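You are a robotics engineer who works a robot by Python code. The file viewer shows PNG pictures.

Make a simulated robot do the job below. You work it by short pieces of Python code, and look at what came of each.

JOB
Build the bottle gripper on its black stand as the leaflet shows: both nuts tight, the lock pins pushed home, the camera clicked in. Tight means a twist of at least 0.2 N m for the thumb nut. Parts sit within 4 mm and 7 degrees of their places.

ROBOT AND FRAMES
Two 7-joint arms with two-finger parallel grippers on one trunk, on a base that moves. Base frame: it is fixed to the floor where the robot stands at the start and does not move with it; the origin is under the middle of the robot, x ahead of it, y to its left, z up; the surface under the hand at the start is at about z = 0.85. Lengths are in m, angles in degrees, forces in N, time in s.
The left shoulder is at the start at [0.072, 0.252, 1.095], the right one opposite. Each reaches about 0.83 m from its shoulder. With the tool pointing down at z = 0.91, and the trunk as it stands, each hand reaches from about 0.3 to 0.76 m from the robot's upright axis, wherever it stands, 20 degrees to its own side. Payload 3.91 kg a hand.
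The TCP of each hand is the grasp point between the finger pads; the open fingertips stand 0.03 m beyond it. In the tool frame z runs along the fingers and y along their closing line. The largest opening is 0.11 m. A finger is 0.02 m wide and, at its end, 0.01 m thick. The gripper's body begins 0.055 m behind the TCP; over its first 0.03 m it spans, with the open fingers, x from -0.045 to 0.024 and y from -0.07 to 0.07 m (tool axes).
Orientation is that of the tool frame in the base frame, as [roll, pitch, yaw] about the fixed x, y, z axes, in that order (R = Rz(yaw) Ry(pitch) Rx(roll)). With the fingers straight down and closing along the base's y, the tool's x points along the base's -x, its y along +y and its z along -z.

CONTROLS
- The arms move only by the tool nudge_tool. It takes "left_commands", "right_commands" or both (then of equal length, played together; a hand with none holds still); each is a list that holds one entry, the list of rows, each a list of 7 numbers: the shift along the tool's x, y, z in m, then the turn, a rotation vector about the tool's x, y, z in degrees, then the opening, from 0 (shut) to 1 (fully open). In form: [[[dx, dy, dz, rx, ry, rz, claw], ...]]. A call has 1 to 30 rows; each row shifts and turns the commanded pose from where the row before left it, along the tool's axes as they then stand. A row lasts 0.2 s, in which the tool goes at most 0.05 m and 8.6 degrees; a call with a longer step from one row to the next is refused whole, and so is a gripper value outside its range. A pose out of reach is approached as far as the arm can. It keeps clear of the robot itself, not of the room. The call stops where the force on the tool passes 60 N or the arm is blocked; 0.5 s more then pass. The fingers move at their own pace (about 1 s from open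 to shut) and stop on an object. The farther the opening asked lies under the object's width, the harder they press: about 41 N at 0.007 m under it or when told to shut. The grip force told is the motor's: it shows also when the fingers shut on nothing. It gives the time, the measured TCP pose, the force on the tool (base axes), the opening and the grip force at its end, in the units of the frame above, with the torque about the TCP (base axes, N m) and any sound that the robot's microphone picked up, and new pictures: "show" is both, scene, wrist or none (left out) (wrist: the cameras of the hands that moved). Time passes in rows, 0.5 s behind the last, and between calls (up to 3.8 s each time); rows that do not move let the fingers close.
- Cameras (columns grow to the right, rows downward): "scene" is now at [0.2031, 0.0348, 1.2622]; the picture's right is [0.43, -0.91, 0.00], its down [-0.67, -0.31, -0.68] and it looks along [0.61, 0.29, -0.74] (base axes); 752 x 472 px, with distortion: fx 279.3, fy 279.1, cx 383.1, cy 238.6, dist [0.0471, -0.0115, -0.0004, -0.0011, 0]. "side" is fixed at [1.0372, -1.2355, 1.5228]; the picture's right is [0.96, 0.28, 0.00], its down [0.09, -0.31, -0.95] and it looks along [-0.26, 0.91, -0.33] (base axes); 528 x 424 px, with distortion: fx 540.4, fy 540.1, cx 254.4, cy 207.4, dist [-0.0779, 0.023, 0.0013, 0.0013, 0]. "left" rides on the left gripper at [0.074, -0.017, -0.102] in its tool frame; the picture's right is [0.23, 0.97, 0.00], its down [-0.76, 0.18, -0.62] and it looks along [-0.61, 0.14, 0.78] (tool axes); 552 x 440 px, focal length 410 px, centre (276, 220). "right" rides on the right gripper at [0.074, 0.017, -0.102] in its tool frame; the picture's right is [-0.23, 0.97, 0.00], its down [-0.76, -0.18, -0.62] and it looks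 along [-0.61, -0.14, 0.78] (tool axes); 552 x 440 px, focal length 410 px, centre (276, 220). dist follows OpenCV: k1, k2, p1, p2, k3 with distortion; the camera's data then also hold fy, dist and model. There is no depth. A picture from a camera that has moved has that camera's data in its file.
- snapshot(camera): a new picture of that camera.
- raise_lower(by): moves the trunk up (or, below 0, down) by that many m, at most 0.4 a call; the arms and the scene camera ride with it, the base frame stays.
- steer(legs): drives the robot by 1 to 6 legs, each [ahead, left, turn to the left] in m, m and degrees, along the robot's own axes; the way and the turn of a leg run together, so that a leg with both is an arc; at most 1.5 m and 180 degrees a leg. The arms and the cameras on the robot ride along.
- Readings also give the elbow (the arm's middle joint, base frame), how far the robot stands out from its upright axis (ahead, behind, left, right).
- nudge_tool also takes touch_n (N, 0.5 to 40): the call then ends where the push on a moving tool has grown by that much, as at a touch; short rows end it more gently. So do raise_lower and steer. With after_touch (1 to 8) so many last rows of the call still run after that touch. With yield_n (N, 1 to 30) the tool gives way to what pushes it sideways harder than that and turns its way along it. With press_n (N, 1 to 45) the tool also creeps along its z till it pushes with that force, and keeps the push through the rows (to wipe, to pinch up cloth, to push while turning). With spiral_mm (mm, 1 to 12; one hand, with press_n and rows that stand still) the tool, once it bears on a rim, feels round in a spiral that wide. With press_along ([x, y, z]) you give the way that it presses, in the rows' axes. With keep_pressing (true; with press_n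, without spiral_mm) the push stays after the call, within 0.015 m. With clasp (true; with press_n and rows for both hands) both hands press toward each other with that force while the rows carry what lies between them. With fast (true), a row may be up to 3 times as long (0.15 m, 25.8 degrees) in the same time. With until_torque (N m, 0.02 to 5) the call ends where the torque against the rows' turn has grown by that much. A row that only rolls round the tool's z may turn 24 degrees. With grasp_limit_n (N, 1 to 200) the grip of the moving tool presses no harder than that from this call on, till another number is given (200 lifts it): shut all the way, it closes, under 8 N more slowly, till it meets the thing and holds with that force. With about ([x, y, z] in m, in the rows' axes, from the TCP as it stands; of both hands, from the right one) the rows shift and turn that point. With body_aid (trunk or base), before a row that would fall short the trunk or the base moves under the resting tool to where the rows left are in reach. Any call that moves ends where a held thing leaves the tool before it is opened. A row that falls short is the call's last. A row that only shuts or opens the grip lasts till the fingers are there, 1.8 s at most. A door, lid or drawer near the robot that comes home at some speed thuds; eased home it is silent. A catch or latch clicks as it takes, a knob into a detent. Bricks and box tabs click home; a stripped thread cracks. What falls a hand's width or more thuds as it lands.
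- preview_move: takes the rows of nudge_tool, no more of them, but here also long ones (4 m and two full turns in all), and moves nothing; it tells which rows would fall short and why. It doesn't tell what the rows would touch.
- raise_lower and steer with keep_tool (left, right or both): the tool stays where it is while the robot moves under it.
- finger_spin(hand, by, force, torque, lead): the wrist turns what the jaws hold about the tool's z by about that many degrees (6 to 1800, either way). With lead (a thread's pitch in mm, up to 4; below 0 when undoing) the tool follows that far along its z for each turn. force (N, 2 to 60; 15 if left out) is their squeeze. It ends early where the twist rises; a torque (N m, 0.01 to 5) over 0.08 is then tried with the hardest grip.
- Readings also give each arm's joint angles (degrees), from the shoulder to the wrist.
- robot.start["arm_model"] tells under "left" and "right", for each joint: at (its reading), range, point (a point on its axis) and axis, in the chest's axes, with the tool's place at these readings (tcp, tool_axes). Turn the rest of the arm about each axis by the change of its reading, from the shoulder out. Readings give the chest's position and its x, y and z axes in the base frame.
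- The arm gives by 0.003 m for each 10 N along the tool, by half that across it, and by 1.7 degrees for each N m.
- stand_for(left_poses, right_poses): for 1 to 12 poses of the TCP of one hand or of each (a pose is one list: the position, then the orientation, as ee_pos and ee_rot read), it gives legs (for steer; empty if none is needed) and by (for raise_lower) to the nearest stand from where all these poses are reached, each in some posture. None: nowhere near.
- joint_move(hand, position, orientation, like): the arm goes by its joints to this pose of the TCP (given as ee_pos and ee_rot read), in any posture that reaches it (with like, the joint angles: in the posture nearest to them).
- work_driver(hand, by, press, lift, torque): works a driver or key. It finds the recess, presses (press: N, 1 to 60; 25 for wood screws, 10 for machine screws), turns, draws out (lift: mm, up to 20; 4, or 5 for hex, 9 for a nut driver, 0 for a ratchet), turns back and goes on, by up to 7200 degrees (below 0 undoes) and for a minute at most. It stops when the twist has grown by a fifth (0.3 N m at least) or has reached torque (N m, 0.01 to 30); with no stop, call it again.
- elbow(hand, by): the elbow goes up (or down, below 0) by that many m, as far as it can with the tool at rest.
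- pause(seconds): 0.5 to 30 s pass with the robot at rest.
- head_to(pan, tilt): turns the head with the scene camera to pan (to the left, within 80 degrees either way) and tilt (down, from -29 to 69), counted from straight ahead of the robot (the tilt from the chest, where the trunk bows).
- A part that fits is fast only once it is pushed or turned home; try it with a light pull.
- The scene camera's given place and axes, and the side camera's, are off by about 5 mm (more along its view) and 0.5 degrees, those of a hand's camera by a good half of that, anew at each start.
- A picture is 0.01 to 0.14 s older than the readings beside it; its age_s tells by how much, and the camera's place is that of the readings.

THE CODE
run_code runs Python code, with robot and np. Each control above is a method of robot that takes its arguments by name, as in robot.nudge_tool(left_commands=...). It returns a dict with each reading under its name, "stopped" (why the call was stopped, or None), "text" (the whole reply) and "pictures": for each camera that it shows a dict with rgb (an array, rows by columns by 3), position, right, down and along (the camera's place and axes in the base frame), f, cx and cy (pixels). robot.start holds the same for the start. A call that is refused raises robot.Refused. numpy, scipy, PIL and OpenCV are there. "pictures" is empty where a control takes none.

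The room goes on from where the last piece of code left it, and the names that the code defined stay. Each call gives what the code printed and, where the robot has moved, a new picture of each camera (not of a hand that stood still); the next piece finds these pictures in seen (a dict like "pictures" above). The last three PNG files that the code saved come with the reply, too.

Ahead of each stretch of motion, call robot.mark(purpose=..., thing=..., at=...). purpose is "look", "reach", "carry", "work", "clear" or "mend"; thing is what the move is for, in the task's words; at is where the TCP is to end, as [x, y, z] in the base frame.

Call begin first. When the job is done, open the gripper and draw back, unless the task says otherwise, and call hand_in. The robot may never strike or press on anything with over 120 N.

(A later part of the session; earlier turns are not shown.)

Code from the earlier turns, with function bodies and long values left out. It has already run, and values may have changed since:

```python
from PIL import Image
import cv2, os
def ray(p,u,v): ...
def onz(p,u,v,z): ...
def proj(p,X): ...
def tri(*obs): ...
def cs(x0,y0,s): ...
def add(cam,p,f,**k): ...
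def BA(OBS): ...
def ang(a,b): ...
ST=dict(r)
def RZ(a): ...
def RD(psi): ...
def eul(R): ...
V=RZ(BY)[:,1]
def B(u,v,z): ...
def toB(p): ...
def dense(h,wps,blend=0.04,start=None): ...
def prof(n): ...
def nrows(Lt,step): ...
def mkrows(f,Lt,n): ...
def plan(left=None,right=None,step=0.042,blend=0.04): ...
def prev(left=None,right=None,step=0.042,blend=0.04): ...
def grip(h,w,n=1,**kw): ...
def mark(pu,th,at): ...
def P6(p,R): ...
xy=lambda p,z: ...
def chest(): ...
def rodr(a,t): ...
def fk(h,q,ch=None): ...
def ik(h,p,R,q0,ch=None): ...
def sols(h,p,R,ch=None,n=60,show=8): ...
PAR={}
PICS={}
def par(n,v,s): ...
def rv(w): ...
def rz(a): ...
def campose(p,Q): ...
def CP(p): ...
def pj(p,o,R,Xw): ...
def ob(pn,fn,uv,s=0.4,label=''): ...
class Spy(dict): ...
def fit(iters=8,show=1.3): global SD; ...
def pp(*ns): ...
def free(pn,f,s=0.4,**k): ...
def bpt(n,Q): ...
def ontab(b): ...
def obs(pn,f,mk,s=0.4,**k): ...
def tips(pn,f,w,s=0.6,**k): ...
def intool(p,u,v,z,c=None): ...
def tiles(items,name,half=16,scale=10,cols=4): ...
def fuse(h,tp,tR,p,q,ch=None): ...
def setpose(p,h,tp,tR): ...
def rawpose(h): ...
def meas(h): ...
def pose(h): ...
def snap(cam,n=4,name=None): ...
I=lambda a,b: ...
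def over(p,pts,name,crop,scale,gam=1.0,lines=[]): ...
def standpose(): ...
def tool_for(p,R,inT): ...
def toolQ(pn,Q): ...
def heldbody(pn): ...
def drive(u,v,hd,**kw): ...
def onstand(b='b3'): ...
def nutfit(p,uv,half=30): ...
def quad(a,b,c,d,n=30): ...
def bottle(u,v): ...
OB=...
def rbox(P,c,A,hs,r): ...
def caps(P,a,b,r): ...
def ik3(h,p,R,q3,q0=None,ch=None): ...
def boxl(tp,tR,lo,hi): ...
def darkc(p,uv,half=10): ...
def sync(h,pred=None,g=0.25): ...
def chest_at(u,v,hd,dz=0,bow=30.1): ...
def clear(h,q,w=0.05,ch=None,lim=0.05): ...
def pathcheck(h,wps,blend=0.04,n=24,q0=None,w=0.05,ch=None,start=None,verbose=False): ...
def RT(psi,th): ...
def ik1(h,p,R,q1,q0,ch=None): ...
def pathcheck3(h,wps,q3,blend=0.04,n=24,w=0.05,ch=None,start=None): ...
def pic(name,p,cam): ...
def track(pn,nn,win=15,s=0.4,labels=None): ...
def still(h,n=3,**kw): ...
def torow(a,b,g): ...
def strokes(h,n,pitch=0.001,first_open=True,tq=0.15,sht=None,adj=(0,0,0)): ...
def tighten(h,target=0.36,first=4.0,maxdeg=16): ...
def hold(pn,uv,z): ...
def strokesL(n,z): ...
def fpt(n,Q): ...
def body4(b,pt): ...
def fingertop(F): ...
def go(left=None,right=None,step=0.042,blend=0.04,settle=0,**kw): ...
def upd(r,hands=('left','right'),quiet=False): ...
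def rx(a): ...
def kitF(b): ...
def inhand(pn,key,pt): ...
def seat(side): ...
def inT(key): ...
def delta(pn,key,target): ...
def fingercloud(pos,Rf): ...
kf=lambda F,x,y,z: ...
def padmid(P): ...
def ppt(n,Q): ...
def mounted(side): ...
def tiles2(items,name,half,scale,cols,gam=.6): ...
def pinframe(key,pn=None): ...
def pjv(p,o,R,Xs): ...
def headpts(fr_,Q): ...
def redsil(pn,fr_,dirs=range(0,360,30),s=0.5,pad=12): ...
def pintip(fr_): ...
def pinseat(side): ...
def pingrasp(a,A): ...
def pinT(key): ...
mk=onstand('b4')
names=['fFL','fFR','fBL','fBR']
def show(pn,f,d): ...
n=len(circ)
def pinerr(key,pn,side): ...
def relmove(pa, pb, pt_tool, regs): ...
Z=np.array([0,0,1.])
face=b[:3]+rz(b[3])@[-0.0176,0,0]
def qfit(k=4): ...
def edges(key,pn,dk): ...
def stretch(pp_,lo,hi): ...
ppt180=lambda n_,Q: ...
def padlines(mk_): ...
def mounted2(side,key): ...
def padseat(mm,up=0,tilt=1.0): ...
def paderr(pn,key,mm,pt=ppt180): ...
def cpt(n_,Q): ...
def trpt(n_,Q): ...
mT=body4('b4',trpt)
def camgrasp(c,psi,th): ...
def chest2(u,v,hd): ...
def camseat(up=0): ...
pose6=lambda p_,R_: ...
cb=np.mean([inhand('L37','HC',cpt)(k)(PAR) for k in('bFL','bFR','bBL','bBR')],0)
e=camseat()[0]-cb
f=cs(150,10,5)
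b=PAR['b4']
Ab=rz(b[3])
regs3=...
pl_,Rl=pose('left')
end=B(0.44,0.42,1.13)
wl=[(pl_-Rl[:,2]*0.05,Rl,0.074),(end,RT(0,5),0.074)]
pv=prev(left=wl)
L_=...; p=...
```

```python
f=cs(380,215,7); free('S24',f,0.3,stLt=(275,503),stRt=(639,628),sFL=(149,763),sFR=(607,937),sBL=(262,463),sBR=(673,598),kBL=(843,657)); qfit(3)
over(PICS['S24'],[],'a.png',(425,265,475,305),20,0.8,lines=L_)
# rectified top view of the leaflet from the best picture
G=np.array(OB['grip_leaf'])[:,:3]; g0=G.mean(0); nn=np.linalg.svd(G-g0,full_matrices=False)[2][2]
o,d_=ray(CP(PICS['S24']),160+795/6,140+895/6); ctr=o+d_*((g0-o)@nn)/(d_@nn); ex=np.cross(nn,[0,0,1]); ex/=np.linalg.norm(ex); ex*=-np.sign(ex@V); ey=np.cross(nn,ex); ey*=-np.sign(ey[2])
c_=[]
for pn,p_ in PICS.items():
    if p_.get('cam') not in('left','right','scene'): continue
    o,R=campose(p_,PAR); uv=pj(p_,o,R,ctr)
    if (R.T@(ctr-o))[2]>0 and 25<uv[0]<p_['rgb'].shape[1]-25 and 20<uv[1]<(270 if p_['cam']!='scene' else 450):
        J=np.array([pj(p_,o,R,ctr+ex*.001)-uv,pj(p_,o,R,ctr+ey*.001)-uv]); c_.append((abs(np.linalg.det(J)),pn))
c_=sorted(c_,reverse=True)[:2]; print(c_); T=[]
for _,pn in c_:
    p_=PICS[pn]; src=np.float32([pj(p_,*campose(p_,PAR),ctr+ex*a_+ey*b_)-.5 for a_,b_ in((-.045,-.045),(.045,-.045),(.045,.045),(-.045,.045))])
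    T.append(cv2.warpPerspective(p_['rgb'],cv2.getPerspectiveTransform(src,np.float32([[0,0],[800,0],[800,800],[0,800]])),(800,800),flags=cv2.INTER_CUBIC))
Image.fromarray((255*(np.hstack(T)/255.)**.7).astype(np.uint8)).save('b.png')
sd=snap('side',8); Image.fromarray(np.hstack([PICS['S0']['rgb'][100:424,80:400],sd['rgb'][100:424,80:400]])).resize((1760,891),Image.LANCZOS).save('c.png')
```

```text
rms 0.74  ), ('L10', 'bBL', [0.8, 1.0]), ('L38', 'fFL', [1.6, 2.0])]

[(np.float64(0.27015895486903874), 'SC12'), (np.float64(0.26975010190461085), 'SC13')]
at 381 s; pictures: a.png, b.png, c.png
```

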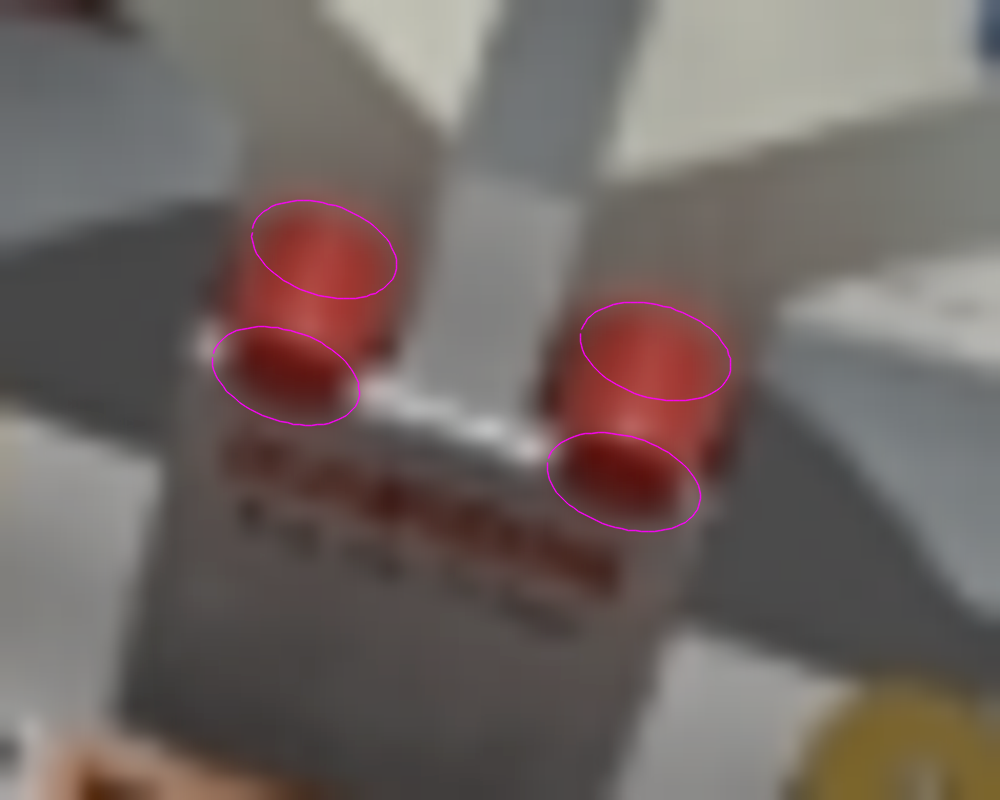

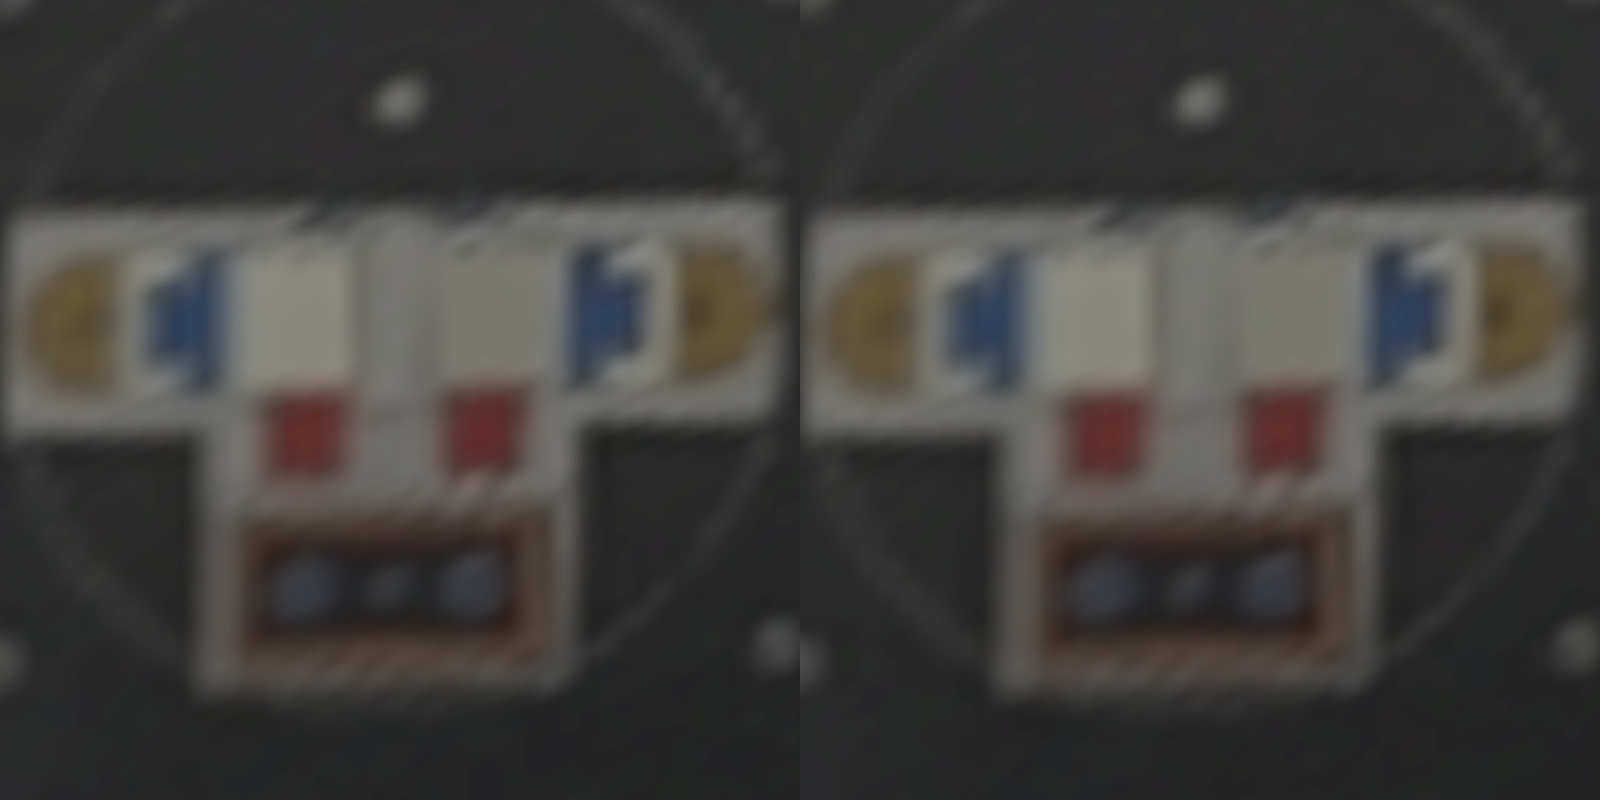

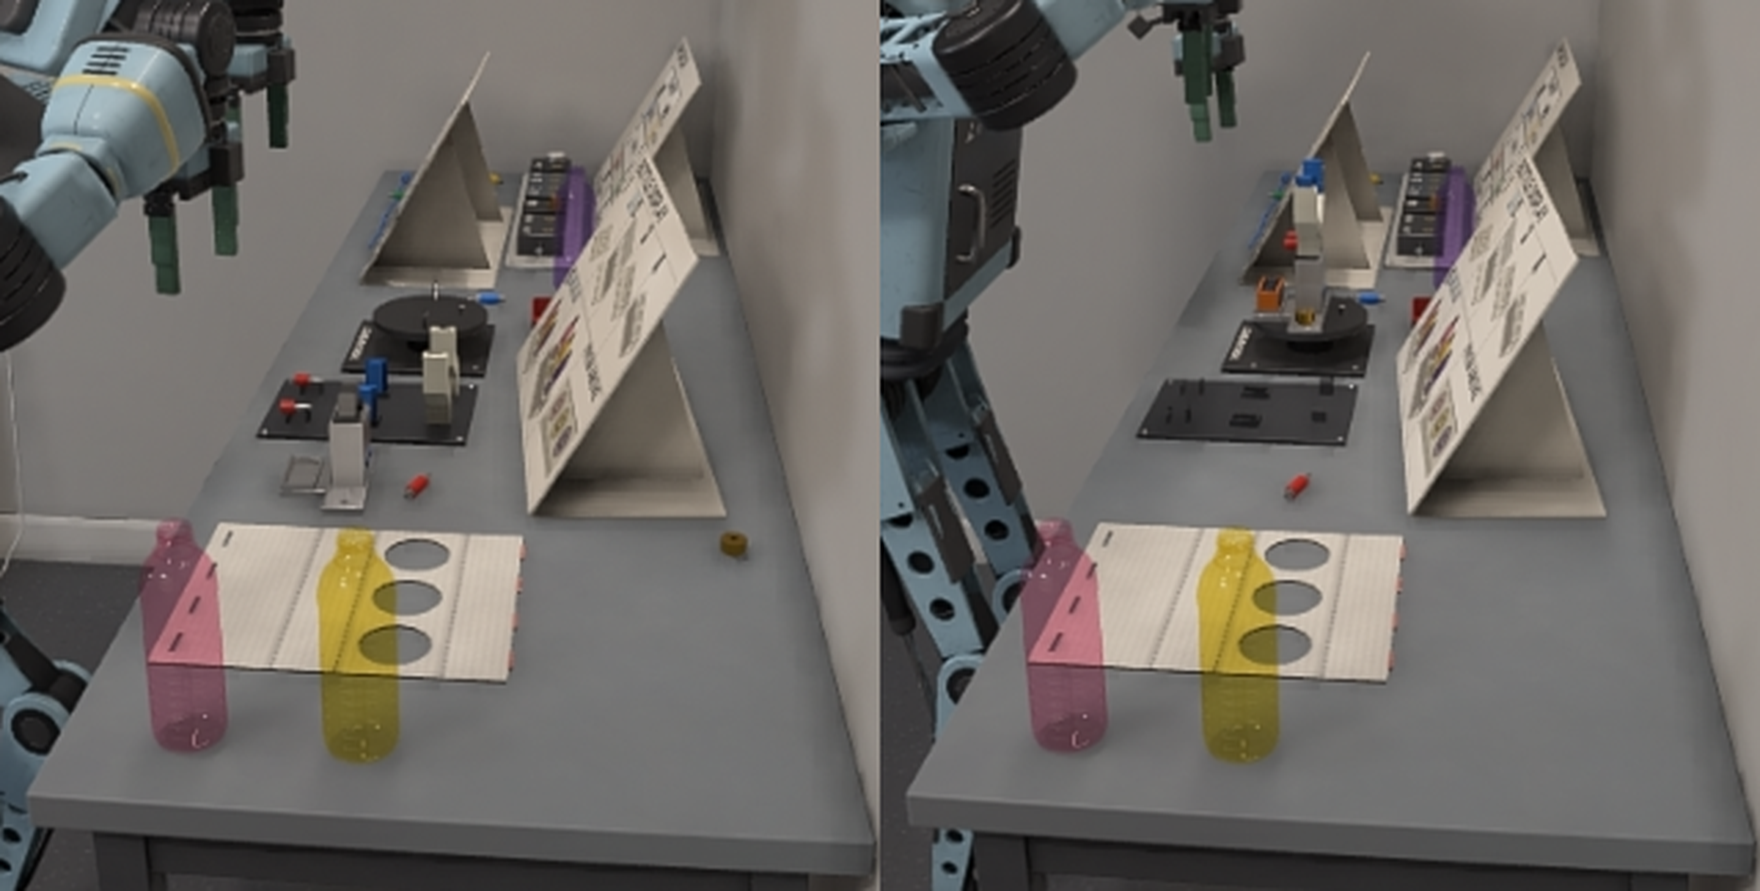

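Request:
hand_in()

```text
Handed in.
```

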